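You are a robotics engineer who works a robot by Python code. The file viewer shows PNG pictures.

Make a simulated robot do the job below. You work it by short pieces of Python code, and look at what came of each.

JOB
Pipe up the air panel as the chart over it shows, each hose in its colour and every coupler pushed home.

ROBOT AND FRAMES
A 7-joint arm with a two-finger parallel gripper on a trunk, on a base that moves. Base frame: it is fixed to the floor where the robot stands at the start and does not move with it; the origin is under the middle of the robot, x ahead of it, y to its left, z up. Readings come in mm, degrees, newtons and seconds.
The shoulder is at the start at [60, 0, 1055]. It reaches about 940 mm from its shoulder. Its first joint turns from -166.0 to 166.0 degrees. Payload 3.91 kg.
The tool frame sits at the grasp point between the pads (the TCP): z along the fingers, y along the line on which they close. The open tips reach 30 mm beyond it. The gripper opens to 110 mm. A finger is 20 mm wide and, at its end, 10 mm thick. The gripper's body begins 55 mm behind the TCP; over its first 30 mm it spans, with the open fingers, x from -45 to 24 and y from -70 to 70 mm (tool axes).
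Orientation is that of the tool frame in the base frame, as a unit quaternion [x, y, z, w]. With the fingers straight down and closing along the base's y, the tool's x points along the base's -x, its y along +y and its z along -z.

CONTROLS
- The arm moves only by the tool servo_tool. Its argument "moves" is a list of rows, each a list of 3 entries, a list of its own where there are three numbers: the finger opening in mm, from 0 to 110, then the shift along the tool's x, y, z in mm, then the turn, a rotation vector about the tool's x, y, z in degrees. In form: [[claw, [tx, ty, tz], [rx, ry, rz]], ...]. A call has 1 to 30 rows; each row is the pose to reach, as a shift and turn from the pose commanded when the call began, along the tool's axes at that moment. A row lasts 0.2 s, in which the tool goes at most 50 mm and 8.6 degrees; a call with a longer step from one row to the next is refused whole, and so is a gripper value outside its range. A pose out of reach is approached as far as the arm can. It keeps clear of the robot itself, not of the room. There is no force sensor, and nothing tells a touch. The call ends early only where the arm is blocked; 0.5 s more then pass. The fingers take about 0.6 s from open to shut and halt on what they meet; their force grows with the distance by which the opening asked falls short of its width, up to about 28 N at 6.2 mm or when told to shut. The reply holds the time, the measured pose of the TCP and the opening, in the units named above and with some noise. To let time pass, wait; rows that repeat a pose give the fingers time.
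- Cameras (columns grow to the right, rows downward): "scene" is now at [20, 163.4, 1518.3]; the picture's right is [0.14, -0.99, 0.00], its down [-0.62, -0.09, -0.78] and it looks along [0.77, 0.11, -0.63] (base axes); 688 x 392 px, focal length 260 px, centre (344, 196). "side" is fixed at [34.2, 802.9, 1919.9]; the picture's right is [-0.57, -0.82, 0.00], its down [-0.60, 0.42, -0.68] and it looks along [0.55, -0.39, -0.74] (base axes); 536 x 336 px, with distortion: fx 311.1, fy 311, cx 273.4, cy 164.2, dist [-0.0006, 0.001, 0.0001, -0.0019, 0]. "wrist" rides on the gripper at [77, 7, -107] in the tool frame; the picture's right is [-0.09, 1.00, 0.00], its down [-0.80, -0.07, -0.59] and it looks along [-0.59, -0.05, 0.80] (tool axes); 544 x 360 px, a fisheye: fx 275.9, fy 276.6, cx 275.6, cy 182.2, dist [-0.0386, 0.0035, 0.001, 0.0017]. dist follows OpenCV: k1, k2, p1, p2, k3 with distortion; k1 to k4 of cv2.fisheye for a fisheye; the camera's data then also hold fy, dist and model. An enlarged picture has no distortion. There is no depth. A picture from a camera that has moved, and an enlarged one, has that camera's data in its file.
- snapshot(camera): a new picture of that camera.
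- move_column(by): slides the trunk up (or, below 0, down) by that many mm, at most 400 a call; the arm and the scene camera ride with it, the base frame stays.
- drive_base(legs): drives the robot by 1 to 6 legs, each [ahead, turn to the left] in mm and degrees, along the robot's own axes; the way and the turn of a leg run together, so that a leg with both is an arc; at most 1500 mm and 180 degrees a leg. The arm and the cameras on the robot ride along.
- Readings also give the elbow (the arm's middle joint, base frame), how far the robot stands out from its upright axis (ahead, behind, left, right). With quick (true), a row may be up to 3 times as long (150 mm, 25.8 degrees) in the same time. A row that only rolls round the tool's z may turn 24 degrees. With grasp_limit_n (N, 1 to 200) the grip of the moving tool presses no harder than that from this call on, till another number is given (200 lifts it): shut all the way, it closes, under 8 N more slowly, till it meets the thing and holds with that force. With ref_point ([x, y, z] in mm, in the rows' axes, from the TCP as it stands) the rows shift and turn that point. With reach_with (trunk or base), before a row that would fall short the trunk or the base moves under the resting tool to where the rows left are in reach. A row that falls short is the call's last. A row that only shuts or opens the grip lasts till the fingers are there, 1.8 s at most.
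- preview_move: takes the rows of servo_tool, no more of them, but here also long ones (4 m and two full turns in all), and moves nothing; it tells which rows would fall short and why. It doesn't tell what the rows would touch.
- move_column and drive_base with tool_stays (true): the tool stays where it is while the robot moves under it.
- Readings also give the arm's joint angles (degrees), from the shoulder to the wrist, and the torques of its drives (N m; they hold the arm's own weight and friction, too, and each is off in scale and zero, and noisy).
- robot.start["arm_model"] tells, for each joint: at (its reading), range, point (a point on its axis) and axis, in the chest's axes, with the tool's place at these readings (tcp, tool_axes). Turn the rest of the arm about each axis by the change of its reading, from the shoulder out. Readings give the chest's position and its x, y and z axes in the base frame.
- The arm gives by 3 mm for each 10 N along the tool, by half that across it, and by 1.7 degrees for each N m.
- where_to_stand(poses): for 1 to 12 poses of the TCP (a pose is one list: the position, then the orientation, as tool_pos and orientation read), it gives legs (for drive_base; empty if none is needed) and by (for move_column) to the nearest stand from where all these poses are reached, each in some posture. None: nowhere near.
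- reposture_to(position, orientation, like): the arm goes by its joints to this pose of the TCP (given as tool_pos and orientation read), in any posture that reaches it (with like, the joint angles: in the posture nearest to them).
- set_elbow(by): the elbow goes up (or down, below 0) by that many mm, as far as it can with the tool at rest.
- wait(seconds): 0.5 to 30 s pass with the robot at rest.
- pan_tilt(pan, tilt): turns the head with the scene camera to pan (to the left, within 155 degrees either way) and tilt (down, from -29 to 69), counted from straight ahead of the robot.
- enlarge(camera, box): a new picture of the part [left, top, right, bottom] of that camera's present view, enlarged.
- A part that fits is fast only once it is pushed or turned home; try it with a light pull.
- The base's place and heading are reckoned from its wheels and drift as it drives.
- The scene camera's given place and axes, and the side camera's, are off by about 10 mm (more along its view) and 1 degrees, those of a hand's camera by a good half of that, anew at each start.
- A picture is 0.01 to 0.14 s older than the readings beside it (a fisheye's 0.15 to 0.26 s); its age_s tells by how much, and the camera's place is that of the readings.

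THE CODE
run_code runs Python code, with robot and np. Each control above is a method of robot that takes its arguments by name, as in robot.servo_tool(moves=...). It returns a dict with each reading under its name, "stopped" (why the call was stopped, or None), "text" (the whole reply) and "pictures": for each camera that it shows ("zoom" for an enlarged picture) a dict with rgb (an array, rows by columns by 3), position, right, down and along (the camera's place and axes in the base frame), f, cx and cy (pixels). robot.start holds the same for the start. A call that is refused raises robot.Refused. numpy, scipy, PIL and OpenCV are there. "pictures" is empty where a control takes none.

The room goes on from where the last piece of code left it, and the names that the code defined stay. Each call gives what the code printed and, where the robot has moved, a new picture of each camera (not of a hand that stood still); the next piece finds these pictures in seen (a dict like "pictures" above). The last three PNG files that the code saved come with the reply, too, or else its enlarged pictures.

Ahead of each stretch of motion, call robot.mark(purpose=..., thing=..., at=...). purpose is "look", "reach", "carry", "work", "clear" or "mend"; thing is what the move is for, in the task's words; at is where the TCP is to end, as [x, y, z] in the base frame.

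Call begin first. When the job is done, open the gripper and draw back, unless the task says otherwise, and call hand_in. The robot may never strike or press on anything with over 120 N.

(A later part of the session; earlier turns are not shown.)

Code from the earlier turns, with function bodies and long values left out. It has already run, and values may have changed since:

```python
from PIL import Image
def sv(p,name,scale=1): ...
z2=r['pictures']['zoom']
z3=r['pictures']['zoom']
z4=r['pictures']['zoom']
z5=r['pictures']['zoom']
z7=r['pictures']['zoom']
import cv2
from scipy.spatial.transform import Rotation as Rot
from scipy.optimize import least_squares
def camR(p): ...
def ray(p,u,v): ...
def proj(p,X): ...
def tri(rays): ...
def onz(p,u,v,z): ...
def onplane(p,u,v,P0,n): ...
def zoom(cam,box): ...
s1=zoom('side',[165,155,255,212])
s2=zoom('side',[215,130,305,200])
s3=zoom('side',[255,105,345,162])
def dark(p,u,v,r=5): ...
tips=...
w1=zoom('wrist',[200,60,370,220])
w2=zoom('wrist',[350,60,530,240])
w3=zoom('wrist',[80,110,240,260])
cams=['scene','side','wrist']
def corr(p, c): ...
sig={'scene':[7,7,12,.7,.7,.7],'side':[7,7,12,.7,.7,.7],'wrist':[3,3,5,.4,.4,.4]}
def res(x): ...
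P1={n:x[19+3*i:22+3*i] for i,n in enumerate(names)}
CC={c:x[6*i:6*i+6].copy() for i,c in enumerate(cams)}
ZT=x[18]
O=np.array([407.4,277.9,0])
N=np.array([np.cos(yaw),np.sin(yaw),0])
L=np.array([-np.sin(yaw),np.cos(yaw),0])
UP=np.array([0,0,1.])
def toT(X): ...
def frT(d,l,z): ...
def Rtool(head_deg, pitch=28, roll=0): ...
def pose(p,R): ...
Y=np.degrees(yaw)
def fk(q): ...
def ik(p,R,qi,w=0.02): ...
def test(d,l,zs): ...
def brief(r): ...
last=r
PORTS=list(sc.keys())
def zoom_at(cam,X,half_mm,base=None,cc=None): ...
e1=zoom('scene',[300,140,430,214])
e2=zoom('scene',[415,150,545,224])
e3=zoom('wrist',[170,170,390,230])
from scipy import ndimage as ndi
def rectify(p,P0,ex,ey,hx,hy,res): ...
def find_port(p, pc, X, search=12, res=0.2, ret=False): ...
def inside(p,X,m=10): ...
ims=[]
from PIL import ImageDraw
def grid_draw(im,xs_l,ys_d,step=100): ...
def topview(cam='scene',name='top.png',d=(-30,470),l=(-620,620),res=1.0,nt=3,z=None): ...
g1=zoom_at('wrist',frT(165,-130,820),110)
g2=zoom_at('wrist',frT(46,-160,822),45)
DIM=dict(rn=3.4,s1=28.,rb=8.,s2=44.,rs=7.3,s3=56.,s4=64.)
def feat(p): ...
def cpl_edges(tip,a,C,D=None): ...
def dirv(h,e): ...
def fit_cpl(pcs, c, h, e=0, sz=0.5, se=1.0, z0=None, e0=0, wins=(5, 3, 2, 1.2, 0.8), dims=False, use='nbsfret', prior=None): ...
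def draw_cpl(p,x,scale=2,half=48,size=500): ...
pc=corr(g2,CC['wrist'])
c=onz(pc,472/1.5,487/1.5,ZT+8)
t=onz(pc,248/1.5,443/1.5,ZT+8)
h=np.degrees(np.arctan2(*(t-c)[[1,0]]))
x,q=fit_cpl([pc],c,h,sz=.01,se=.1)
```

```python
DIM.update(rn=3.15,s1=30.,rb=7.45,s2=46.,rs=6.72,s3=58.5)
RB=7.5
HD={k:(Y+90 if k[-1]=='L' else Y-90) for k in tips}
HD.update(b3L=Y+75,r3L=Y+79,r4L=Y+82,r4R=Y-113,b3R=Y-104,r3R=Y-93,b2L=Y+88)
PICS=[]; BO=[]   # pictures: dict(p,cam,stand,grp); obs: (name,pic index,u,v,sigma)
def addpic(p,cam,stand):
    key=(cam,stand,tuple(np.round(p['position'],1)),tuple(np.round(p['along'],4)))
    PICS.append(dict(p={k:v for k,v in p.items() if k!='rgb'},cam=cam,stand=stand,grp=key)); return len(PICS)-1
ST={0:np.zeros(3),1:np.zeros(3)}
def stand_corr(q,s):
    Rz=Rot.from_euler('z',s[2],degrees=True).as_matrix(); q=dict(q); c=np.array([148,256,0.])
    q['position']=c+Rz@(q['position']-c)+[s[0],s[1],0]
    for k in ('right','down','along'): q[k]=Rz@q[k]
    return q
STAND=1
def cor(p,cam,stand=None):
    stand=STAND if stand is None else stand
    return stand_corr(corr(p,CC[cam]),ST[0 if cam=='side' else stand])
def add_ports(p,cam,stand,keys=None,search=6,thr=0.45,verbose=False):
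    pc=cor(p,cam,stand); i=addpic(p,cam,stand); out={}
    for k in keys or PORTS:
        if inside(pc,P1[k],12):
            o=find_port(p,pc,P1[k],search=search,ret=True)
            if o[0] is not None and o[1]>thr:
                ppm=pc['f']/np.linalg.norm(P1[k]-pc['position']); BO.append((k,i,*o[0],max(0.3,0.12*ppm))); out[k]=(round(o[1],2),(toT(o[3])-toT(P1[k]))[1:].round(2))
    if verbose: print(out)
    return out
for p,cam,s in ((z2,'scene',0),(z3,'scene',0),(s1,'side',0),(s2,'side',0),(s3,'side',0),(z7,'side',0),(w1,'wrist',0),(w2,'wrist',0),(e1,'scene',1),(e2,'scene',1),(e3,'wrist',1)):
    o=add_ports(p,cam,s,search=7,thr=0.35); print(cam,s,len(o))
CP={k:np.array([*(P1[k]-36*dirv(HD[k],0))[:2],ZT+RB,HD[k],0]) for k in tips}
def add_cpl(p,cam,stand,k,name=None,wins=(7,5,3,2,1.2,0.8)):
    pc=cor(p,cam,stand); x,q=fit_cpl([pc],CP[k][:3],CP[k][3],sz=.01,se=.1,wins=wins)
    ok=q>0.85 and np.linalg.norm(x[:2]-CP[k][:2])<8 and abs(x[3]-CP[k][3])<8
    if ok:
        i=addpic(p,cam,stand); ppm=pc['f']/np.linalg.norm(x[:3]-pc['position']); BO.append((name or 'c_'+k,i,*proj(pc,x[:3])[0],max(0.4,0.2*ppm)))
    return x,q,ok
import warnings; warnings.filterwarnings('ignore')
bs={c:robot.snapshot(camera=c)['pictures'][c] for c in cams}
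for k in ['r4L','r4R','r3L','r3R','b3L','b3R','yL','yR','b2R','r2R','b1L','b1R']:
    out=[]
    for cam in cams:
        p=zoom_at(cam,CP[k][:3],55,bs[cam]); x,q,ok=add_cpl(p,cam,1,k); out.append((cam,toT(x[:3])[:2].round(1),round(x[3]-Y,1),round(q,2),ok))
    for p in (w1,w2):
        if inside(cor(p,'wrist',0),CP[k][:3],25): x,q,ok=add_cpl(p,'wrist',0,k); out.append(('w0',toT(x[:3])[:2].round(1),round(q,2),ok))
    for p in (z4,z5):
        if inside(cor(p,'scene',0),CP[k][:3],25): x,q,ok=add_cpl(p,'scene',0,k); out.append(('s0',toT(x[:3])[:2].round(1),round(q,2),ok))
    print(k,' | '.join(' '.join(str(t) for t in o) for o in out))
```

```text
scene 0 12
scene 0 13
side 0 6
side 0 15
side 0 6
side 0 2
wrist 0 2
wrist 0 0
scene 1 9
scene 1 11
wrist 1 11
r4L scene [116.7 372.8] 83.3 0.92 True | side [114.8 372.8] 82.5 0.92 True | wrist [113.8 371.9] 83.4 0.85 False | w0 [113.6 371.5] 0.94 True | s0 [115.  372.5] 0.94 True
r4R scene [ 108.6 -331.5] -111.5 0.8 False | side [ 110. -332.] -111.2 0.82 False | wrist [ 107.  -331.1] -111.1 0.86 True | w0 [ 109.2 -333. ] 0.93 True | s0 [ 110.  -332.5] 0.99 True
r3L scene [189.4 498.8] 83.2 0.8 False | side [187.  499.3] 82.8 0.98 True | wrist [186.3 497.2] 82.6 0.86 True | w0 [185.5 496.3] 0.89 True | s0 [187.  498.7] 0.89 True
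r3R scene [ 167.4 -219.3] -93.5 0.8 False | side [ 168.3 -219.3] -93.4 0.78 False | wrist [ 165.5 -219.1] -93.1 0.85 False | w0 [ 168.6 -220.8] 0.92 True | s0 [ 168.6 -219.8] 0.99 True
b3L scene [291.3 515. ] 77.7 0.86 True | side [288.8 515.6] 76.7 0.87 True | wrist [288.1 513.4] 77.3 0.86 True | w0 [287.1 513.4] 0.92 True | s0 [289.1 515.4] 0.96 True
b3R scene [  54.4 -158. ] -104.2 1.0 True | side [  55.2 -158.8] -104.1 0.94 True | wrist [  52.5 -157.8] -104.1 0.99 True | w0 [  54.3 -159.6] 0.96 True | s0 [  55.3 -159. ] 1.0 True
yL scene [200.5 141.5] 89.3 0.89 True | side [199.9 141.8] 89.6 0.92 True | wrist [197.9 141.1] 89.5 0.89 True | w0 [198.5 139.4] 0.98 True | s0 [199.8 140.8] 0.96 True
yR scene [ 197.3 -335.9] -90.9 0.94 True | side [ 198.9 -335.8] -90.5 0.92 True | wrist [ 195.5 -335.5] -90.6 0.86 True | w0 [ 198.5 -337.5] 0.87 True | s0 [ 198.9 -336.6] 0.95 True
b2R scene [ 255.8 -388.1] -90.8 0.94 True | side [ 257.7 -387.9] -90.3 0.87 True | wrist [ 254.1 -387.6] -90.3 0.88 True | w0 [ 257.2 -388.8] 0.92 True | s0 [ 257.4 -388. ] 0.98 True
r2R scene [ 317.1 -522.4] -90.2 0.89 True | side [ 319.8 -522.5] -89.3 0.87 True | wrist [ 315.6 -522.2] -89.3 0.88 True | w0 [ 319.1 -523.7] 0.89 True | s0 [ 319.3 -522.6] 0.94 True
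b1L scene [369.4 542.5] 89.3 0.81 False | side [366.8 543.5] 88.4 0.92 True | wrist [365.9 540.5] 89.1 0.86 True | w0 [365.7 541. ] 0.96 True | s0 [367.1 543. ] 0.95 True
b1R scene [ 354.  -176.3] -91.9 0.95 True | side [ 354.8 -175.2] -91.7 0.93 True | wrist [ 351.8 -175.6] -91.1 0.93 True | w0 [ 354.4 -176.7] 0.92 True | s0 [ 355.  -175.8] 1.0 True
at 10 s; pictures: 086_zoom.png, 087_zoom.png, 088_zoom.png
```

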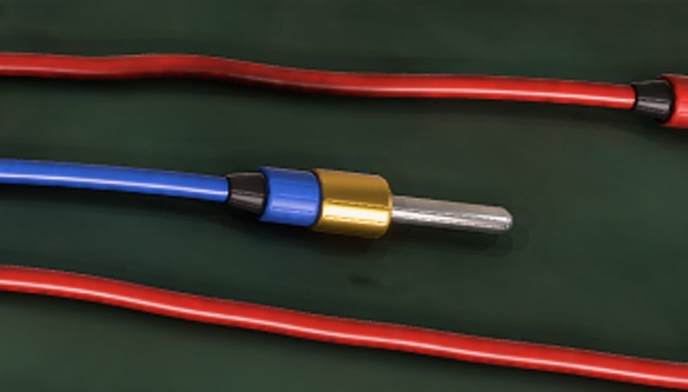

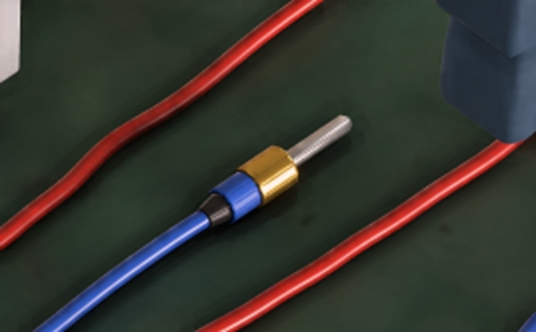

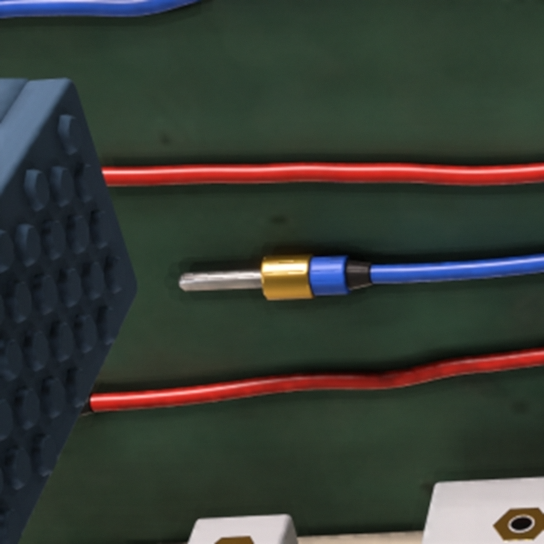

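```python
from scipy.sparse import lil_matrix
PAN=dict(d=432.5,yaw=0.)   # relative to table frame
def run_ba(verbose=True,sp=0.4,sr=0.06):
    global ZT
    nm=sorted({o[0] for o in BO}); grps=sorted({PICS[o[1]]['grp'] for o in BO},key=str); sts=[s for s in ST if s!=1]
    gi={g:i for i,g in enumerate(grps)}; o_s=18; o_z=o_s+3*len(sts); o_g=o_z+3; o_p=o_g+6*len(grps); ni={n:i for i,n in enumerate(nm)}
    x0=np.concatenate([*[CC[c] for c in cams],*[ST[s] for s in sts],[ZT,PAN['d'],PAN['yaw']],np.zeros(6*len(grps)),*[P1[n] for n in nm]])
    bypic={}
    for o in BO: bypic.setdefault(o[1],[]).append(o)
    pre=[(PICS[i],np.array([ni[o[0]] for o in os_]),np.array([o[2:4] for o in os_]),np.array([o[4] for o in os_])) for i,os_ in bypic.items()]
    def f(x,det=False):
        C={c:x[6*i:6*i+6] for i,c in enumerate(cams)}; S={s:x[o_s+3*i:o_s+3*i+3] for i,s in enumerate(sts)}; S[1]=np.zeros(3)
        zt,pd,py=x[o_z:o_z+3]; G=x[o_g:o_p].reshape(-1,6); P=x[o_p:].reshape(-1,3); r=[]
        for pic,idx,uv,s in pre:
            q=stand_corr(corr(pic['p'],C[pic['cam']]+G[gi[pic['grp']]]),S[0 if pic['cam']=='side' else pic['stand']])
            r.append(((proj(q,P[idx])-uv)/s[:,None]).ravel())
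        if det: return r
        for c in cams: r.append(C[c]/sig[c])
        for s in sts: r.append(S[s]/([5,5,0.6] if s==0 else [30,30,2]))
        r.append((G/[sp,sp,sp,sr,sr,sr]).ravel())
        T=np.stack([(P-O)@N,(P-O)@L,P[:,2]],1)
        r.append([(T[ni[n],2]-zt-RB)/0.4 for n in nm if n.startswith('c_')])
        r.append([(T[ni[n],0]-pd+np.radians(py)*T[ni[n],1])/0.1 for n in nm if n in PORTS])
        for a,b in (('1A','1B'),('2A','2B'),('3A','3B'),('4A','4B'),('CLAMP A','FEED A'),('CLAMP B','FEED B'),('STOP A','EJECT A'),('STOP B','EJECT B')): r.append([(T[ni[a],1]-T[ni[b],1])/0.1])
        for row in (['1A','2A','3A','4A'],['1B','2B','3B','4B'],['CLAMP A','CLAMP B','STOP A','STOP B'],['FEED A','FEED B','EJECT A','EJECT B']): r.append(np.diff([T[ni[a],2] for a in row])/0.1)
        return np.concatenate(r)
    s=least_squares(f,x0,loss='soft_l1',max_nfev=25); x=s.x
    for i,c in enumerate(cams): CC[c]=x[6*i:6*i+6].copy()
    for i,t in enumerate(sts): ST[t]=x[o_s+3*i:o_s+3*i+3].copy()
    ZT=x[o_z]; PAN['d'],PAN['yaw']=x[o_z+1:o_z+3]
    for n in nm: P1[n]=x[o_p+3*ni[n]:o_p+3*ni[n]+3].copy()
    cov=np.linalg.pinv(s.jac.T@s.jac); sd_=np.sqrt(np.diag(cov))
    if verbose:
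        print('cost',round(s.cost,1),'n',len(s.fun)); 
        for i,c in enumerate(cams): print(c,CC[c],sd_[6*i:6*i+6])
        print('ST',ST,'ZT,pd,pyaw',x[o_z:o_z+3],sd_[o_z:o_z+3]); G=x[o_g:o_p].reshape(-1,6); print('pose noise rms',np.sqrt((G**2).mean(0)))
    return s
for k in CP: P1['c_'+k]=CP[k][:3].copy()
s=run_ba()
for k in PORTS: print(k,toT(P1[k]))
# fingertips in the tool frame at start
Rs=Rot.from_quat(robot.start['orientation']).as_matrix(); ps_=np.array(robot.start['tool_pos'])
for p,u,v,yy in ((w3,799,296,-55),(w3,843,440,-55),(w2,91,547,55),(w2,76,635,55)):
    X=onplane(corr(p,CC['wrist']),u/2-.25,v/2-.25,ps_+Rs@[0,yy,0],Rs[:,1]); print(Rs.T@(X-ps_))
Image.new('RGB',(8,8)).save('a1.png')
```

```text
cost 21.7 n 385
scene [-0.1   1.73  4.05  1.02  1.02  0.02] [2.88 2.96 4.37 0.09 0.29 0.23]
side [-0.8   1.51 -0.53  0.72 -0.65 -0.12] [4.84 3.63 6.34 0.08 0.25 0.27]
wrist [-0.31  0.35 -1.28  0.1  -0.49 -0.64] [2.72 2.7  4.46 0.1  0.22 0.3 ]
ST {0: array([-1.53,  1.78, -0.24]), 1: array([0., 0., 0.])} ZT,pd,pyaw [811.57 431.85  -0.32] [5.32 4.72 0.37]
pose noise rms [0.06 0.08 0.1  0.02 0.01 0.01]
CLAMP B [433.57 311.39 988.1 ]
CLAMP A [432.96 200.6  988.1 ]
FEED B [433.58 311.39 872.21]
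FEED A [432.97 200.59 872.21]
P [432.45 106.91 892.46]
1A [432.17  54.51 920.64]
1B [432.16  54.51 864.22]
2A [431.86   2.14 920.62]
2B [431.86   2.12 864.21]
SUPPLY [ 431.83   -0.85 1037.46]
3A [431.59 -50.28 920.61]
3B [431.57 -50.29 864.2 ]
4A [ 431.27 -102.67  920.59]
4B [ 431.28 -102.68  864.2 ]
STOP A [ 430.75 -202.44  988.09]
STOP B [ 430.13 -313.3   988.09]
EJECT A [ 430.72 -202.45  872.2 ]
EJECT B [ 430.12 -313.31  872.21]
[ 11.24 -55.    32.35]
[ -7.98 -55.    31.97]
[13.67 55.   26.96]
[-4.54 55.   27.6 ]
at 10 s; pictures: a1.png
```

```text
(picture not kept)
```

```python
PIT=26.
def gvec(pit=PIT,h=1.5,delta=1.0):
    s,c=np.sin(np.radians(pit)),np.cos(np.radians(pit))
    Fa=6-delta-10*c; Fu=h+10*s-RB      # fingertip centre rel. coupler point (along, up)
    R=Rtool(0,pit); return np.array([0,0,30.])-R.T@np.array([Fa,0,Fu])
G=gvec(); print('G',G)
def Rs_(s): return Rtool(s[3],s[4],s[5])
def tcp_of(s): return s[:3]-Rs_(s)@G
def state_of(p,R,href):
    a=-R[:,0]*np.cos(np.radians(PIT))+R[:,2]*np.sin(np.radians(PIT)); h=np.degrees(np.arctan2(a[1],a[0])); h+=360*np.round((href-h)/360)
    s=least_squares(lambda v:Rot.from_matrix(Rtool(*v)@R.T).as_rotvec(),[h,PIT,0]).x
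    return np.array([*(p+R@G),*s])
def meas(r): return np.array(r['tool_pos'],float),Rot.from_quat(r['orientation']).as_matrix()
CMD=np.array([*state_of(*meas(last),Y),110.])
READ=[]
def plan(way,v=42.,w=7.4,blend=60.,acc=(0.35,0.7),dec=(0.25,0.6),start=None):
    W=[np.array(CMD if start is None else start,float)]+[np.array(x,float) for x in way]
    bl=blend if np.ndim(blend) else [blend]*len(W)
    pts=[W[0]]
    def ln(a,b): return max(np.linalg.norm(a[:3]-b[:3]),np.linalg.norm(a[3:6]-b[3:6])*2,1e-6)
    for i in range(1,len(W)-1):
        a,b,c=W[i-1],W[i],W[i+1]; fa=min(bl[i-1]/ln(a,b),0.5 if i>1 else 0.9); fc=min(bl[i-1]/ln(b,c),0.5 if i<len(W)-2 else 0.9)
        A=b+(a-b)*fa; C=b+(c-b)*fc
        pts+=list(np.linspace(pts[-1],A,30)[1:]); pts+=[(1-t)**2*A+2*t*(1-t)*b+t*t*C for t in np.linspace(0,1,30)[1:]]
    pts+=list(np.linspace(pts[-1],W[-1],30)[1:]); pts=np.array(pts)
    T=np.array([tcp_of(s) for s in pts]); Rr=Rot.from_matrix([Rs_(s) for s in pts])
    ds=np.maximum(np.maximum(np.linalg.norm(np.diff(T,axis=0),axis=1)/v,np.degrees((Rr[:-1].inv()*Rr[1:]).magnitude())/w),1e-7); S=np.r_[0,np.cumsum(ds)]
    n=1
    while True:
        st=np.ones(n)
        for i,a in enumerate(acc[:n]): st[i]=min(st[i],a)
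        for i,a in enumerate(dec[:n]): st[-1-i]=min(st[-1-i],a)
        if st.sum()>=S[-1]: break
        n+=1
    ss=np.cumsum(st)/st.sum()*S[-1]
    return np.stack([np.interp(ss,S,pts[:,k]) for k in range(7)],1)
def rows_of(sts,c):
    p0,R0=tcp_of(c),Rs_(c)
    return [[float(np.clip(s[6],0,110)),[float(x) for x in R0.T@(tcp_of(s)-p0)],[float(x) for x in np.degrees(Rot.from_matrix(R0.T@Rs_(s)).as_rotvec())]] for s in sts]
def run(sts,quiet=False,**kw):
    global CMD,last
    sts=np.array(sts)
    for i in range(0,len(sts),30):
        part=sts[i:i+30]; r=robot.servo_tool(moves=rows_of(part,CMD),**kw); last=r; CMD=part[-1].copy()
        p,R=meas(r); m=state_of(p,R,CMD[3])
        if 'wrist' in r['pictures']: READ.append((p,R,{k:v for k,v in r['pictures']['wrist'].items() if k!='rgb'}))
        if not quiet or r['stopped']: print('t',r['clock'],'stop',r['stopped'],'at',toT(m[:3]),'hpr',m[3:6]-[Y,0,0],'err',toT(m[:3])-toT(CMD[:3]),m[3:6]-CMD[3:6],'w',r['gripper_width'],'q',r['joint angles'])
        if r['stopped']: print(r['text']); break
    return r
def go(way,hold=0,kw={},**k):
    s=plan(way,**k); return run(list(s)+[s[-1]]*hold,**kw)
def prev(way,**k):
    s=plan(way,**k); idx=np.unique(np.linspace(0,len(s)-1,min(len(s),30)).round().astype(int)); r=robot.preview_move(moves=rows_of(s[idx],CMD)); print(len(s),r['text'][:600]); return r
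def mark(purpose,thing,s): robot.mark(purpose=purpose,thing=thing,at=[float(v) for v in tcp_of(np.array(s,float))])
def S_(d,l,z,h,g,p=PIT,r=0): return np.array([*frT(d,l,z),Y+h,p,r,g],float)
def back(s,dist,g=None):
    s=np.array(s,float); s[:3]-=dist*Rs_(s)[:,2]
    if g is not None: s[6]=g
    return s
def off(s,dd=0,dl=0,dz=0,g=None,dh=0):
    s=np.array(s,float); s[:3]+=dd*N+dl*L+dz*UP; s[3]+=dh
    if g is not None: s[6]=g
    return s
print(CMD)
tgt=np.array([*P1['c_r4L'],Y+83,PIT,0,34]); way=[back(tgt,170,60)]
prev(way+[tgt])
mark('reach','red hose, left coupler',tgt)
r=go(way)
pw=zoom_at('wrist',tgt[:3],50); x,q=fit_cpl([cor(pw,'wrist')],tgt[:3],tgt[3],sz=.01,se=.1); print(toT(x[:3]),x[3]-Y,q,toT(tgt[:3]))
Image.fromarray(draw_cpl(cor(pw,'wrist'),x)).save('a1.png')
```

```text
G [-4.29  0.   30.3 ]
[ 485.39  302.   1263.1     7.34   -0.11    0.12  110.  ]
18 every row is in reach
t 13.4 stop None at [107.46 300.02 970.25] hpr [83.06 25.99  0.12] err [ 0.6   0.8  -1.78] [ 0.06 -0.01  0.12] w 59.7 q [-0.2, -1.3, 30.6, 123.5, 30.2, 45.1, -71.2]
[115.68 375.07 819.23] 83.49006832186055 0.8705882352941177 [115.94 373.19 819.23]
at 13 s; pictures: scene, wrist, side, a1.png
```

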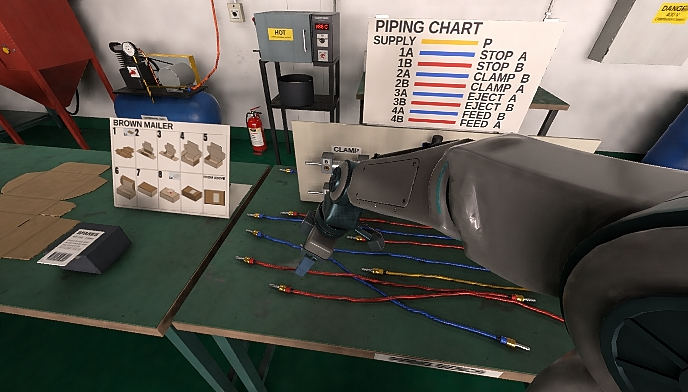

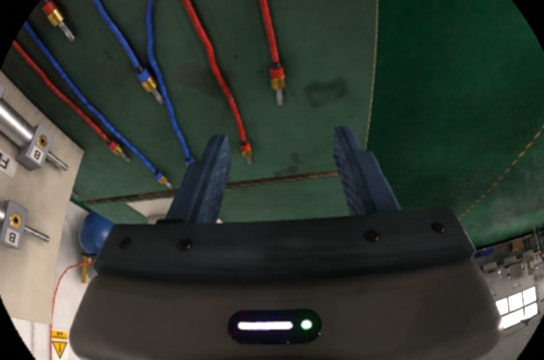

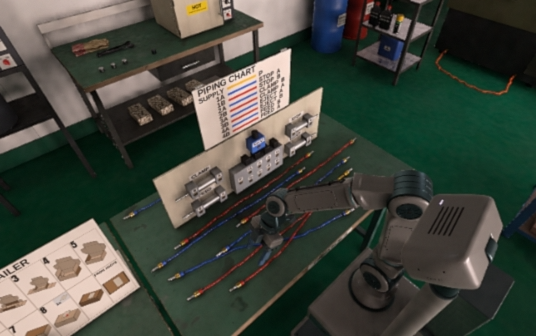

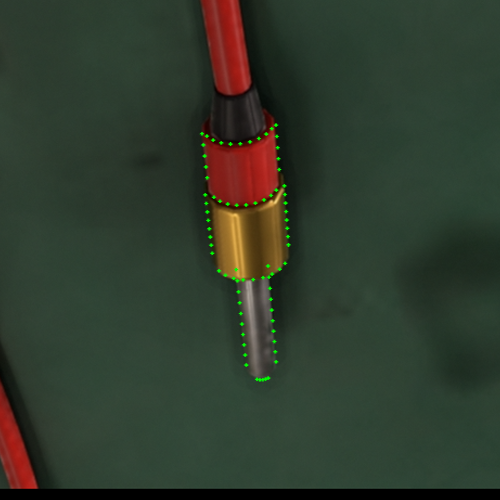

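```python
def base(cam): return robot.snapshot(camera=cam)['pictures'][cam]
bw=base('wrist'); print(bw['position'],last['pictures']['wrist']['position'],bw['age_s'])
for k in CP: CP[k][:3]=P1['c_'+k]
HDm=dict(r4L=83.2,r4R=-111.2,r3L=82.8,r3R=-93.3,b3L=77.3,b3R=-104.1,yL=89.5,yR=-90.6,b2R=-90.4,r2R=-89.5,b1L=89,b1R=-91.6)
for k,h in HDm.items(): CP[k][3]=Y+h
ims=[]
for k in ['r4L','r3L','b2L','r2L','r1L']:
    p=zoom_at('wrist',CP[k][:3],55,bw); x,q,ok=add_cpl(p,'wrist',1,k,wins=(4,3,2,1.2,.8)); print(k,toT(x[:3])-toT(CP[k][:3]),round(x[3]-Y,1),round(q,2),ok); ims.append(draw_cpl(cor(p,'wrist'),x,size=300))
for k in ['FEED B','CLAMP B']:
    p=zoom_at('wrist',P1[k],30,bw); add_ports(p,'wrist',1,[k],verbose=True)
Image.fromarray(np.hstack(ims)).save('a1.png')
s=run_ba()
print(toT(P1['c_r4L']))
def camoff():
    out=[]
    for p,R,w in READ: out.append([*(R.T@(w['position']-p)),*np.degrees(Rot.from_matrix(R.T@camR(w).T).as_rotvec())])
    return np.array(out)
READ.insert(0,(ps_,Rs,robot.start['pictures']['wrist']))
print(camoff())
def fkr(r):
    p,R,_=fk(np.array(r['joint angles'])); A=np.array(r['chest axes']).T; return A@p+r['chest position'],A@R
print(fkr(last)[0],last['tool_pos'],tcp_of(CMD))
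```

```text
Traceback (most recent call last):
  File "code21", line 3, in <module>
    bw=base('wrist'); print(bw['position'],last['pictures']['wrist']['position'],bw['age_s'])
                                           ~~~~~~~~~~~~~~~~^^^^^^^^^
KeyError: 'wrist'
at 13 s; pictures: none, as the robot has not moved
```

```python
def logread():
    bw=base('wrist'); p,R=meas(last); READ.append((p,R,{k:v for k,v in bw.items() if k!='rgb'})); return bw
bw=logread()
for k in CP: CP[k][:3]=P1['c_'+k]
HDm=dict(r4L=83.2,r4R=-111.2,r3L=82.8,r3R=-93.3,b3L=77.3,b3R=-104.1,yL=89.5,yR=-90.6,b2R=-90.4,r2R=-89.5,b1L=89,b1R=-91.6)
for k,h in HDm.items(): CP[k][3]=Y+h
ims=[]
for k in ['r4L','r3L','b2L','r2L','r1L']:
    p=zoom_at('wrist',CP[k][:3],55,bw); x,q,ok=add_cpl(p,'wrist',1,k,wins=(4,3,2,1.2,.8)); print(k,toT(x[:3])-toT(CP[k][:3]),round(x[3]-Y,1),round(q,2),ok); ims.append(draw_cpl(cor(p,'wrist'),x,size=300))
for k in ['FEED B','CLAMP B']:
    p=zoom_at('wrist',P1[k],30,bw); add_ports(p,'wrist',1,[k],verbose=True)
Image.fromarray(np.hstack(ims)).save('a1.png')
s=run_ba()
print(toT(P1['c_r4L']))
def camoff():
    out=[]
    for p,R,w in READ: out.append([*(R.T@(w['position']-p)),*np.degrees(Rot.from_matrix(R.T@camR(w).T).as_rotvec())])
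    return np.array(out)
READ.insert(0,(ps_,Rs,robot.start['pictures']['wrist']))
print(camoff())
def fkr(r):
    p,R,_=fk(np.array(r['joint angles'])); A=np.array(r['chest axes']).T; return A@p+r['chest position'],A@R
print(fkr(last)[0],last['tool_pos'],tcp_of(CMD))
```

```text
r4L [-0.16  2.03  0.  ] 83.4 0.88 True
r3L [1.18 3.58 0.  ] 82.6 0.88 True
b2L [ 3.01 -0.38  0.  ] 90.7 0.79 False
r2L [ 2.75 -1.68  0.  ] 90.2 0.96 True
r1L [ 4.67  1.   -0.  ] 89.5 0.67 False
{'FEED B': (0.77, array([-1.66,  3.43]))}
{'CLAMP B': (0.62, array([-1.59,  3.61]))}
cost 44.2 n 402
scene [0.13 1.74 4.02 1.02 1.   0.02] [1.96 2.75 2.41 0.08 0.22 0.18]
side [-0.71  1.4  -0.54  0.71 -0.65 -0.12] [3.55 3.33 5.01 0.07 0.2  0.21]
wrist [-1.19 -0.6  -0.43  0.09 -0.4  -0.61] [1.71 2.37 2.51 0.09 0.18 0.22]
ST {0: array([-1.46,  1.61, -0.23]), 1: array([0., 0., 0.])} ZT,pd,pyaw [811.66 431.82  -0.32] [3.88 2.33 0.29]
pose noise rms [0.27 0.4  0.78 0.04 0.04 0.02]
[115.67 373.17 819.54]
[[  77.6     5.69 -107.31  -27.69  -29.96   91.56]
 [  77.72    8.83 -107.51  -27.55  -30.02   91.49]]
[476.45 570.82 996.64] [476.9, 571.8, 995.6] [476.33 570.93 997.37]
at 13 s; pictures: a1.png
```

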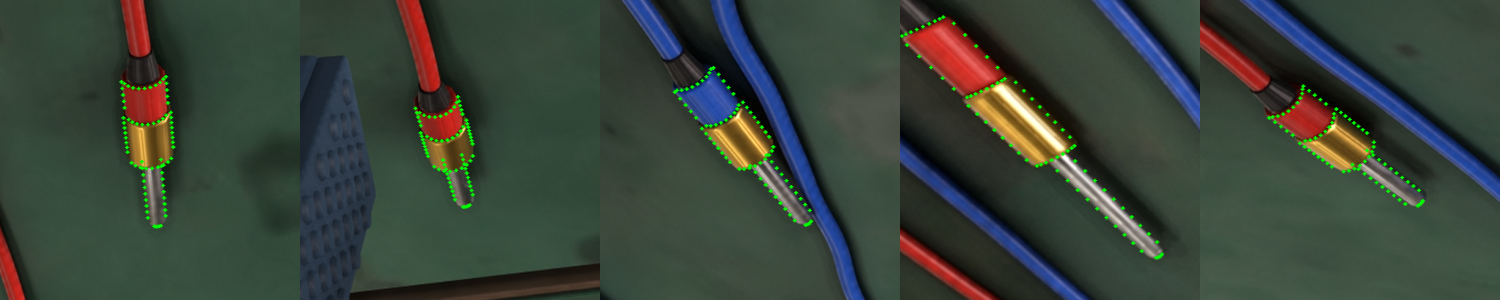

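```python
for i in range(4):
    r=robot.preview_move(moves=[[60,[0,0,0],[0,0,0]]]); b=base('wrist'); print(list(r.keys()),r.get('tool_pos'),b['position'])
print(r['text'])
print(last['text'])
Image.new('RGB',(8,8)).save('a1.png')
```

```text
['stopped', 'text', 'every row is in reach', 'pictures'] None [ 468.6  454.8 1058.2]
['stopped', 'text', 'every row is in reach', 'pictures'] None [ 468.6  454.8 1058.2]
['stopped', 'text', 'every row is in reach', 'pictures'] None [ 468.6  454.8 1058.2]
['stopped', 'text', 'every row is in reach', 'pictures'] None [ 468.6  454.8 1058.2]
every row is in reach
clock: 13.4
tool_pos: [476.9, 571.8, 995.6]
orientation: [0.69, -0.688, -0.16, -0.158]
gripper_width: 59.7
joint angles: [-0.2, -1.3, 30.6, 123.5, 30.2, 45.1, -71.2]
joint torques: [-0.02, -6.86, 0.86, -9.1, 0.27, 0.05, -0.02]
elbow: [228.0, 286.3, 1336.8]
joints allow a turn about the tool's z of: [240.0, -100.0]
trunk travel left (down, up): [-400.0, 210.0]
robot x, y, heading: [148.0, 255.6, 7.5]
stands out: [422.0, 251.0, 295.0, 258.0]
chest position: [146.8, 257.6, 955.7]
chest axes: [[0.9918, 0.1281, 0.0], [-0.1281, 0.9918, -0.0001], [0.0, 0.0001, 1.0]]
head pan, tilt: [7.8, 39.0]
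at 13 s; pictures: scene, wrist, side, a1.png
```

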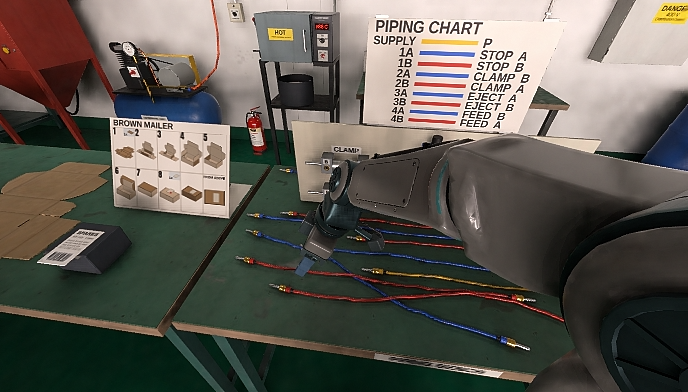

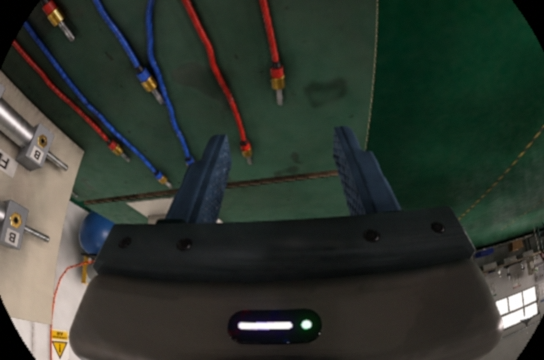

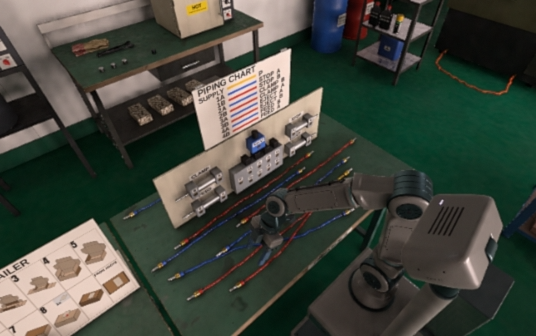

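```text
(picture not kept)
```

```python
f1=zoom('wrist',[170,120,270,225]); f2=zoom('wrist',[305,115,405,220])
Image.fromarray(np.hstack([(255*(p['rgb']/255.)**0.6).astype(np.uint8) for p in (f1,f2)])).resize((1632,816),Image.LANCZOS).save('a1.png')
print(f1['rgb'].shape,f1['f'],f2['f'])
```

```text
(544, 544, 3) 1331.9 1288.8
at 13 s; pictures: a1.png
```

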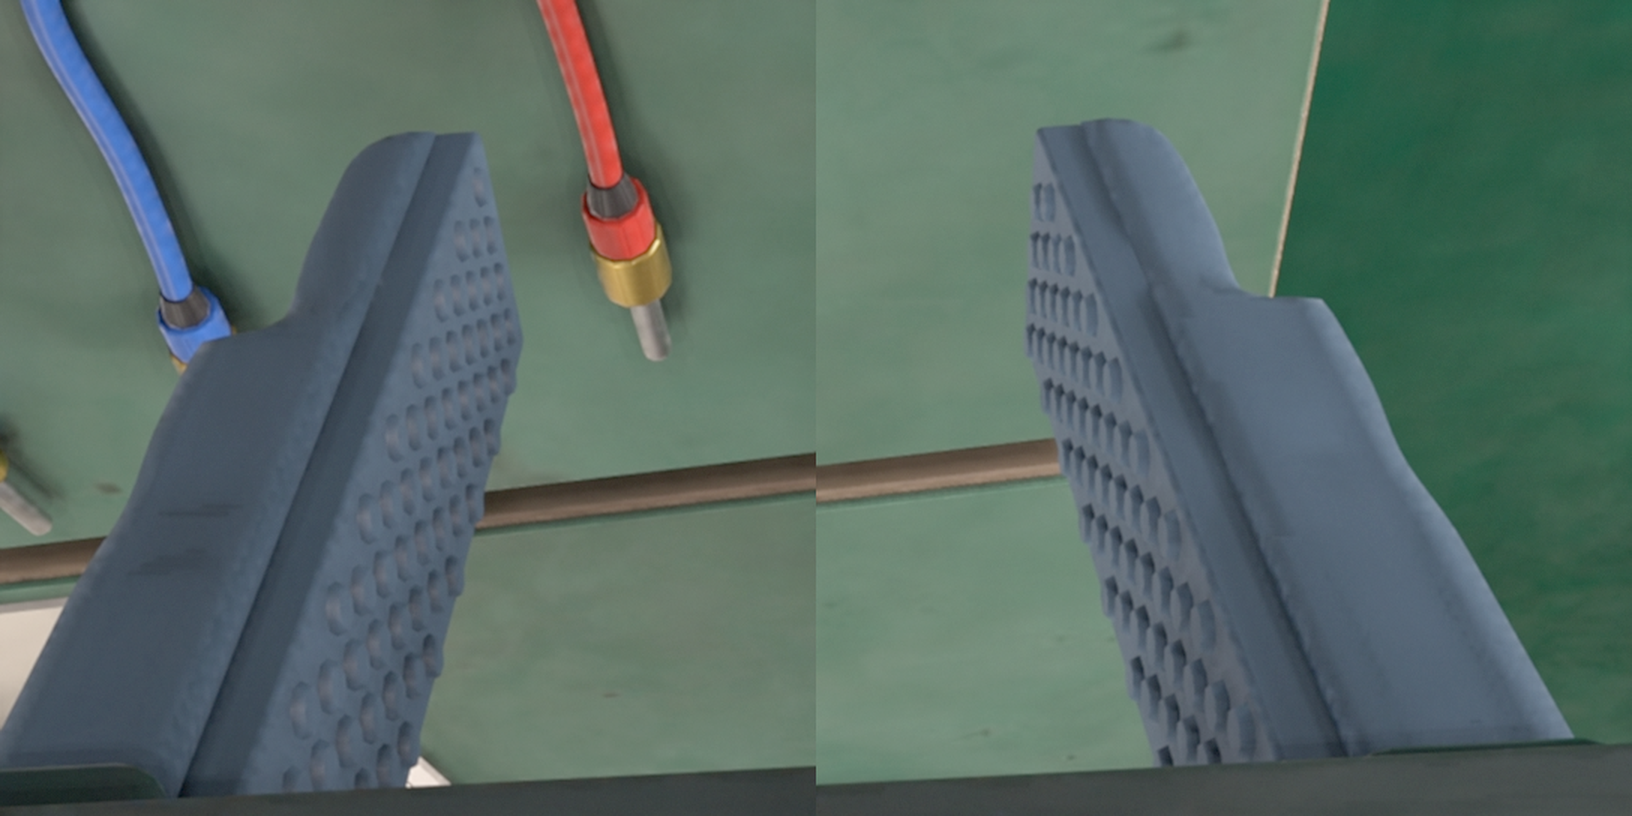

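```python
def cray(p,u,v):
    d=np.array([(u-p['cx'])/p['f'],(v-p['cy'])/p['f'],1]); return d/np.linalg.norm(d)
FO=[(0,-1,110.0,cray(w3,799/2-.25,296/2-.25)),(1,-1,110.0,cray(w3,843/2-.25,440/2-.25)),(0,1,110.0,cray(w2,91/2-.25,547/2-.25)),(1,1,110.0,cray(w2,76/2-.25,635/2-.25)),
(0,-1,60,cray(f1,476/1.5-.17,132/1.5-.17)),(1,-1,60,cray(f1,523/1.5-.17,340/1.5-.17)),(0,1,60,cray(f2,220/1.5-.17,129/1.5-.17)),(1,1,60,cray(f2,211/1.5-.17,325/1.5-.17))]
co=camoff().mean(0); Rtc=Rot.from_rotvec(np.radians(co[3:])).as_matrix(); tc=np.array([77.4,7.1,-107.3])
Rc=Rtc@Rot.from_rotvec(np.radians(CC['wrist'][3:])).as_matrix(); t_c=tc+Rtc@CC['wrist'][:3]; print(t_c)
def f(x):
    R=Rc@Rot.from_rotvec(np.radians(x[7:10])).as_matrix(); r=[]
    for c,sg,w,d in FO:
        X=x[3*c:3*c+3]+np.array([0,sg*(w/2+x[6]),0])-t_c; X=R.T@X; r+=list(np.cross(X,d)/0.15)
    return np.r_[r,x[7:10]/0.15,x[6]/1.]
s=least_squares(f,[10,0,30,-10,0,30,0,0,0,0]); print(s.x,s.cost)
Image.new('RGB',(8,8)).save('a1.png')
```

```text
[  78.24    5.98 -107.28]
[11.74  1.59 32.72 -7.01  1.59 32.99  0.65  0.01 -0.02  0.19] 18.84076961476128
at 13 s; pictures: a1.png
```

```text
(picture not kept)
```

```python
_src_extra=None
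def finger_res(c):
    R=Rtc@Rot.from_rotvec(np.radians(c[3:6])).as_matrix(); t=tc+Rtc@c[:3]; r=[]
    for k,sg,w,d in FO:
        X=R.T@(np.array([9.4 if k==0 else -9.4,sg*(w/2+0.65),30])-t); r+=list(np.cross(X,d)/0.6)
    return np.array(r)
def run_ba(verbose=True,sp=0.8,sr=0.08,nfev=25):
    global ZT
    nm=sorted({o[0] for o in BO}); grps=sorted({PICS[o[1]]['grp'] for o in BO},key=str); sts=[s for s in ST if s!=1]
    gi={g:i for i,g in enumerate(grps)}; o_s=18; o_z=o_s+3*len(sts); o_g=o_z+3; o_p=o_g+6*len(grps); ni={n:i for i,n in enumerate(nm)}
    x0=np.concatenate([*[CC[c] for c in cams],*[ST[s] for s in sts],[ZT,PAN['d'],PAN['yaw']],np.zeros(6*len(grps)),*[P1[n] for n in nm]])
    bypic={}
    for o in BO: bypic.setdefault(o[1],[]).append(o)
    pre=[(PICS[i],np.array([ni[o[0]] for o in os_]),np.array([o[2:4] for o in os_]),np.array([o[4] for o in os_])) for i,os_ in bypic.items()]
    memo=[{} for _ in pre]
    def f(x):
        C={c:x[6*i:6*i+6] for i,c in enumerate(cams)}; S={s:x[o_s+3*i:o_s+3*i+3] for i,s in enumerate(sts)}; S[1]=np.zeros(3)
        zt,pd,py=x[o_z:o_z+3]; Gp=x[o_g:o_p].reshape(-1,6); P=x[o_p:].reshape(-1,3); r=[]
        for (pic,idx,uv,s),mm in zip(pre,memo):
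            c=C[pic['cam']]+Gp[gi[pic['grp']]]; st=S[0 if pic['cam']=='side' else pic['stand']]; key=c.tobytes()+st.tobytes()+P[idx].tobytes()
            if key not in mm: mm[key]=((proj(stand_corr(corr(pic['p'],c),st),P[idx])-uv)/s[:,None]).ravel()
            r.append(mm[key])
        for c in cams: r.append(C[c]/sig[c])
        for s in sts: r.append(S[s]/([5,5,0.6] if s==0 else [30,30,2]))
        r.append((Gp/[sp,sp,sp,sr,sr,sr]).ravel()); r.append(finger_res(C['wrist']))
        T=np.stack([(P-O)@N,(P-O)@L,P[:,2]],1)
        r.append([(T[ni[n],2]-zt-RB)/0.4 for n in nm if n.startswith('c_')])
        r.append([(T[ni[n],0]-pd+np.radians(py)*T[ni[n],1])/0.1 for n in nm if n in PORTS])
        for a,b in (('1A','1B'),('2A','2B'),('3A','3B'),('4A','4B'),('CLAMP A','FEED A'),('CLAMP B','FEED B'),('STOP A','EJECT A'),('STOP B','EJECT B')): r.append([(T[ni[a],1]-T[ni[b],1])/0.1])
        for row in (['1A','2A','3A','4A'],['1B','2B','3B','4B'],['CLAMP A','CLAMP B','STOP A','STOP B'],['FEED A','FEED B','EJECT A','EJECT B']): r.append(np.diff([T[ni[a],2] for a in row])/0.1)
        return np.concatenate(r)
    s=least_squares(f,x0,loss='soft_l1',max_nfev=nfev); x=s.x
    for i,c in enumerate(cams): CC[c]=x[6*i:6*i+6].copy()
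    for i,t in enumerate(sts): ST[t]=x[o_s+3*i:o_s+3*i+3].copy()
    ZT=x[o_z]; PAN['d'],PAN['yaw']=x[o_z+1:o_z+3]
    for n in nm: P1[n]=x[o_p+3*ni[n]:o_p+3*ni[n]+3].copy()
    sd_=np.sqrt(np.diag(np.linalg.pinv(s.jac.T@s.jac)))
    if verbose:
        print('cost',round(s.cost,1),'n',len(s.fun))
        for i,c in enumerate(cams): print(c,CC[c],sd_[6*i:6*i+6])
        print('ST',ST,'ZT,pd,pyaw',x[o_z:o_z+3],sd_[o_z:o_z+3]); Gp=x[o_g:o_p].reshape(-1,6); print('pose noise rms',np.sqrt((Gp**2).mean(0)))
    return s,dict(zip(grps,x[o_g:o_p].reshape(-1,6)))
s,GP=run_ba(); print(toT(P1['c_r4L']))
for g,v in GP.items(): print(g[:3],v)
tgt=np.array([*P1['c_r4L'],Y+83.3,PIT,0,34])
r=go([back(tgt,40)]); bw=logread(); print(camoff()); print(fkr(last)[0],last['tool_pos'],tcp_of(CMD))
pw=zoom_at('wrist',tgt[:3],50); pc=cor(pw,'wrist')
x,q=fit_cpl([pc],tgt[:3],tgt[3],sz=.01,se=.1); print(toT(x[:3]),x[3]-Y,q,toT(tgt[:3]))
x2,q=fit_cpl([pc],x[:3],x[3],sz=10,se=1,wins=(1.5,1,.7)); print(toT(x2[:3]),x2[3:]-[Y,0],q)
Image.fromarray(draw_cpl(pc,x2,size=800)).save('a1.png')
```

```text
cost 36.7 n 426
scene [0.77 0.56 3.97 0.95 0.99 0.02] [1.63 1.84 1.59 0.09 0.17 0.14]
side [-0.49  0.25 -0.32  0.68 -0.64 -0.13] [3.24 2.24 4.43 0.08 0.16 0.16]
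wrist [-2.24  3.04 -0.4   0.13 -0.44 -0.63] [0.42 0.36 0.87 0.09 0.14 0.15]
ST {0: array([-1.58,  2.13, -0.22]), 1: array([0., 0., 0.])} ZT,pd,pyaw [812.05 431.97  -0.32] [3.46 2.41 0.21]
pose noise rms [0.56 1.85 0.63 0.05 0.06 0.02]
[115.78 372.88 819.99]
('scene', 0, (np.float64(20.0), np.float64(163.4), np.float64(1518.3))) [ 0.26 -0.42  0.04  0.03  0.03  0.01]
('scene', 1, (np.float64(145.7), np.float64(422.0), np.float64(1420.4))) [-0.11  0.15 -0.03 -0.02 -0.02 -0.01]
('side', 0, (np.float64(34.2), np.float64(802.9), np.float64(1919.9))) [-0.2   0.   -0.13  0.    0.01 -0.01]
('side', 1, (np.float64(34.2), np.float64(802.9), np.float64(1919.9))) [ 0.25 -0.29  0.19  0.   -0.01  0.01]
('wrist', 0, (np.float64(259.5), np.float64(8.2), np.float64(1500.5))) [ 0.56 -0.75 -0.1   0.12 -0.01 -0.03]
('wrist', 1, (np.float64(403.1), np.float64(299.3), np.float64(1399.9))) [ 1.25 -1.26 -1.    0.04 -0.02 -0.02]
('wrist', 1, (np.float64(468.6), np.float64(454.8), np.float64(1058.2))) [ 0.37 -4.64  1.29  0.    0.15  0.02]
t 15.3 stop None at [114.73 355.   854.63] hpr [83.17 25.91 -0.15] err [ 0.99 -0.46 -1.32] [-0.13 -0.09 -0.15] w 33.7 q [-9.5, 17.2, 32.1, 126.1, 23.7, 21.8, -64.8]
[[  77.6     5.69 -107.31  -27.69  -29.96   91.56]
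 [  77.72    8.83 -107.51  -27.55  -30.02   91.49]
 [  76.49    8.73 -107.    -27.72  -30.06   91.43]]
[476.77 627.28 880.68] [477.2, 627.3, 880.0] [476.27 627.59 881.29]
[118.62 381.34 820.  ] 83.91232411747744 0.8941176470588236 [115.78 372.88 819.99]
[118.06 377.71 822.73] [83.88  2.98] 0.9647058823529412
at 15 s; pictures: scene, wrist, side, a1.png
```

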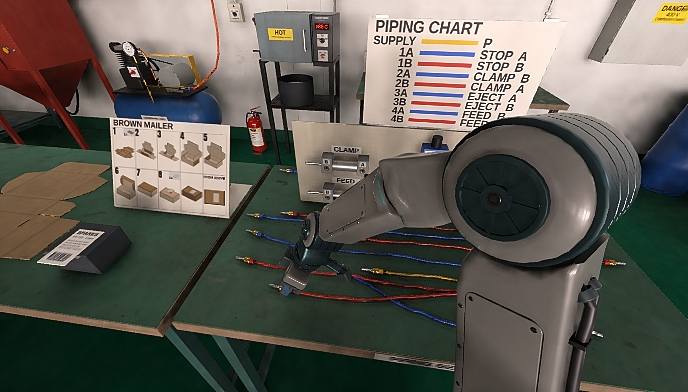

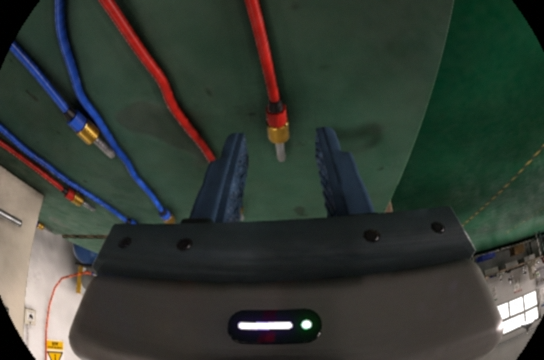

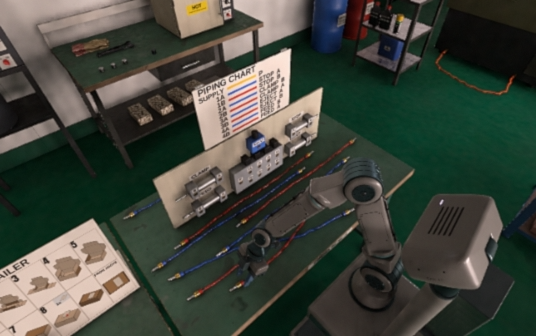

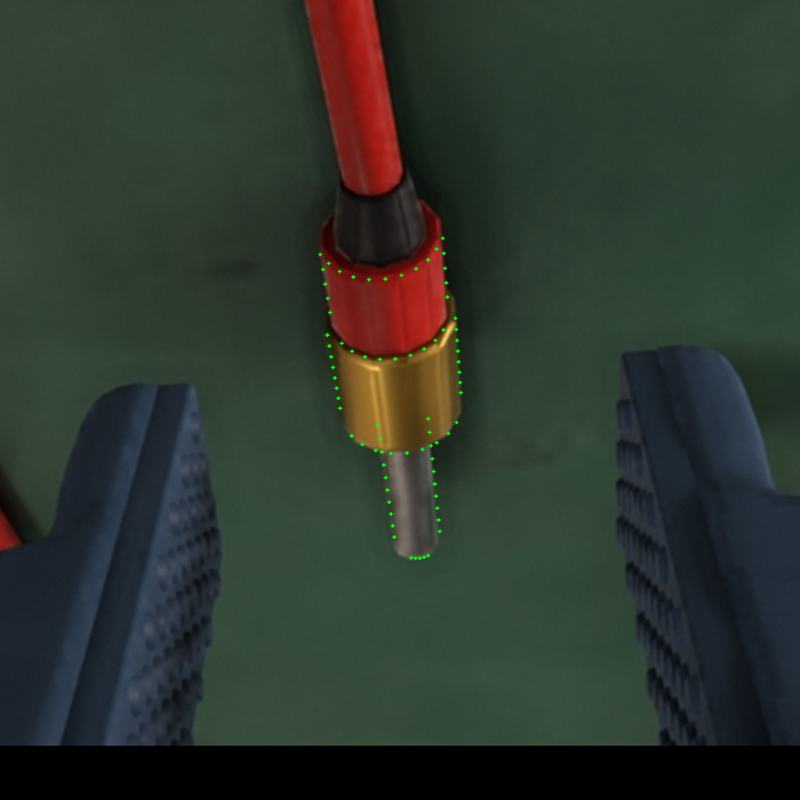

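```python
import inspect
def soft(r): return r*np.sqrt(2/(1+np.sqrt(1+r*r)))
def run_ba(verbose=True,sp=0.9,sr=0.08,nfev=25,fw=1.0):
    global ZT
    nm=sorted({o[0] for o in BO}); grps=sorted({PICS[o[1]]['grp'] for o in BO},key=str); sts=[s for s in ST if s!=1]
    gi={g:i for i,g in enumerate(grps)}; o_s=18; o_z=o_s+3*len(sts); o_g=o_z+3; o_p=o_g+6*len(grps); ni={n:i for i,n in enumerate(nm)}
    x0=np.concatenate([*[CC[c] for c in cams],*[ST[s] for s in sts],[ZT,PAN['d'],PAN['yaw']],np.zeros(6*len(grps)),*[P1[n] for n in nm]])
    bypic={}
    for o in BO: bypic.setdefault(o[1],[]).append(o)
    pre=[(PICS[i],np.array([ni[o[0]] for o in os_]),np.array([o[2:4] for o in os_]),np.array([o[4] for o in os_])) for i,os_ in bypic.items()]
    memo=[{} for _ in pre]
    def f(x):
        C={c:x[6*i:6*i+6] for i,c in enumerate(cams)}; S={s:x[o_s+3*i:o_s+3*i+3] for i,s in enumerate(sts)}; S[1]=np.zeros(3)
        zt,pd,py=x[o_z:o_z+3]; Gp=x[o_g:o_p].reshape(-1,6); P=x[o_p:].reshape(-1,3); r=[]
        for (pic,idx,uv,s),mm in zip(pre,memo):
            c=C[pic['cam']]+Gp[gi[pic['grp']]]; st=S[0 if pic['cam']=='side' else pic['stand']]; key=c.tobytes()+st.tobytes()+P[idx].tobytes()
            if key not in mm: mm[key]=soft(((proj(stand_corr(corr(pic['p'],c),st),P[idx])-uv)/s[:,None]).ravel())
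            r.append(mm[key])
        for c in cams: r.append(C[c]/sig[c])
        for s in sts: r.append(S[s]/([5,5,0.6] if s==0 else [30,30,2]))
        r.append((Gp/[sp,sp,sp,sr,sr,sr]).ravel()); r.append(fw*finger_res(C['wrist']))
        T=np.stack([(P-O)@N,(P-O)@L,P[:,2]],1)
        r.append([(T[ni[n],2]-zt-RB)/0.4 for n in nm if n.startswith('c_')])
        r.append([(T[ni[n],0]-pd+np.radians(py)*T[ni[n],1])/0.1 for n in nm if n in PORTS])
        for a,b in (('1A','1B'),('2A','2B'),('3A','3B'),('4A','4B'),('CLAMP A','FEED A'),('CLAMP B','FEED B'),('STOP A','EJECT A'),('STOP B','EJECT B')): r.append([(T[ni[a],1]-T[ni[b],1])/0.1])
        for row in (['1A','2A','3A','4A'],['1B','2B','3B','4B'],['CLAMP A','CLAMP B','STOP A','STOP B'],['FEED A','FEED B','EJECT A','EJECT B']): r.append(np.diff([T[ni[a],2] for a in row])/0.1)
        return np.concatenate(r)
    s=least_squares(f,x0,max_nfev=nfev,x_scale='jac'); x=s.x
    for i,c in enumerate(cams): CC[c]=x[6*i:6*i+6].copy()
    for i,t in enumerate(sts): ST[t]=x[o_s+3*i:o_s+3*i+3].copy()
    ZT=x[o_z]; PAN['d'],PAN['yaw']=x[o_z+1:o_z+3]
    for n in nm: P1[n]=x[o_p+3*ni[n]:o_p+3*ni[n]+3].copy()
    sd_=np.sqrt(np.diag(np.linalg.pinv(s.jac.T@s.jac)))
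    if verbose:
        print('cost',round(s.cost,1),'n',len(s.fun),s.nfev)
        for i,c in enumerate(cams): print(c,CC[c],sd_[6*i:6*i+6])
        print('ST',ST,'ZT,pd,pyaw',x[o_z:o_z+3],sd_[o_z:o_z+3]); Gp=x[o_g:o_p].reshape(-1,6); print('pose noise rms',np.sqrt((Gp**2).mean(0)))
    return s,dict(zip(grps,x[o_g:o_p].reshape(-1,6)))
i=addpic(pw,'wrist',1); BO.append(('c_r4L',i,*proj(pc,x2[:3])[0],1.5))
for k in ['b2L','b1L']:
    p=zoom_at('wrist',CP[k][:3],55,bw); xx,q,ok=add_cpl(p,'wrist',1,k,wins=(6,4,3,2,1.2,.8)); print(k,toT(xx[:3])-toT(CP[k][:3]),round(xx[3]-Y,1),round(q,2),ok)
for fw in (0.01,1):
    s,GP=run_ba(fw=fw); print(toT(P1['c_r4L']))
    for g,v in GP.items():
        if g[0]=='wrist': print(v)
Image.new('RGB',(8,8)).save('a1.png')
```

```text
b2L [ 4.6   3.29 -0.  ] 101.9 0.66 False
b1L [ 4.03 -1.24 -0.  ] 95.1 0.94 True
cost 49.7 n 436 23
scene [ 1.71  1.06  5.07  1.02  0.99 -0.02] [1.54 2.63 1.91 0.08 0.18 0.15]
side [ 2.69  0.89  2.97  0.73 -0.71 -0.18] [2.98 3.02 2.99 0.08 0.17 0.17]
wrist [-1.26  0.06 -0.56  0.01 -0.41 -0.73] [1.19 2.26 2.06 0.08 0.15 0.17]
ST {0: array([-0.57,  2.85, -0.31]), 1: array([0., 0., 0.])} ZT,pd,pyaw [814.17 430.67  -0.3 ] [3.14 1.56 0.23]
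pose noise rms [0.22 0.82 0.25 0.06 0.05 0.06]
[115.76 370.6  822.12]
[ 0.05 -0.21  0.21  0.06 -0.02  0.02]
[-0.18  0.5  -0.59  0.01 -0.08  0.07]
[-0.2  -1.72  0.16  0.07 -0.    0.04]
[ 0.21  1.43  0.19 -0.13  0.09 -0.16]
cost 53.2 n 436 20
scene [ 2.46 -1.99  4.3   1.01  1.03  0.02] [1.26 1.14 1.24 0.08 0.13 0.11]
side [ 2.1  -2.57  2.28  0.72 -0.67 -0.14] [2.46 1.68 2.58 0.08 0.13 0.12]
wrist [-2.36  2.92 -1.79  0.02 -0.45 -0.67] [0.35 0.31 0.66 0.07 0.11 0.11]
ST {0: array([-0.79,  3.43, -0.29]), 1: array([0., 0., 0.])} ZT,pd,pyaw [816.93 431.85  -0.35] [1.22 1.25 0.15]
pose noise rms [0.27 0.88 0.31 0.06 0.04 0.06]
[117.17 369.99 824.93]
[ 0.21 -0.28  0.11  0.06 -0.01  0.01]
[ 0.38  0.39 -0.82  0.02 -0.06  0.06]
[-0.36 -2.08 -0.2   0.08 -0.01  0.03]
[ 0.01  1.27  0.09 -0.13  0.08 -0.15]
at 15 s; pictures: a1.png
```

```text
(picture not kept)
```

```python
pc=cor(pw,'wrist'); x,q=fit_cpl([pc],P1['c_r4L']+np.array([0,2,0]),tgt[3],z0=ZT+RB,sz=.01,se=.1); print(toT(x[:3]),x[3]-Y,q)
BIAS=np.array([0.6,0.2,-1.1])
tgt=np.array([*(0.5*(x[:3]+P1['c_r4L'])-BIAS),Y+83.5,PIT,0,30]); tgt[2]=ZT+RB-BIAS[2]
r=go([tgt],v=25); bw=logread(); print(camoff()[-1]); print(fkr(last)[0],last['tool_pos'],tcp_of(CMD))
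def toolcam(p):
    # picture with its camera placed in the tool frame
    c=CC['wrist']; q=dict(p); R=Rtc@Rot.from_rotvec(np.radians(c[3:6])).as_matrix(); q['position']=tc+Rtc@c[:3]; q['right'],q['down'],q['along']=R.T; return q
R0=Rtool(0,PIT)
def gripcam(p):
    # camera in the grip frame: origin at nominal coupler point, x toward tip, z up
    q=toolcam(p); q['position']=R0@(q['position']-G)
    for k in ('right','down','along'): q[k]=R0@q[k]
    return q
BOX=[235,115,335,215]
ph=zoom('wrist',BOX); pg=gripcam(ph)
x,q=fit_cpl([pg],np.zeros(3),0,sz=10,se=2); print('in grip frame',x,q)
pa=zoom_at('scene',tgt[:3],45); pb=zoom_at('side',tgt[:3],60)
Image.fromarray(draw_cpl(pg,x,size=700,half=35)).save('a1.png'); sv(pa,'a2.png',1.3); sv(pb,'a3.png',1.3)
```

```text
[117.84 375.38 824.43] 83.82133524437589 0.9176470588235294
t 16.3 stop None at [117.19 370.38 825.6 ] hpr [83.34 25.83 -0.11] err [ 0.3  -2.18  0.07] [-0.16 -0.17 -0.11] w 30.8 q [-13.3, 22.4, 30.2, 124.9, 21.6, 17.3, -63.0]
[  76.54    6.44 -106.39  -27.64  -30.24   91.6 ]
[478.98 643.45 852.46] [477.8, 642.9, 851.0] [477.33 644.95 850.88]
in grip frame [ 9.35 -0.59 -7.61  0.83  3.5 ] 0.9411764705882353
at 16 s; pictures: scene, wrist, side, a1.png, a2.png, a3.png
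```

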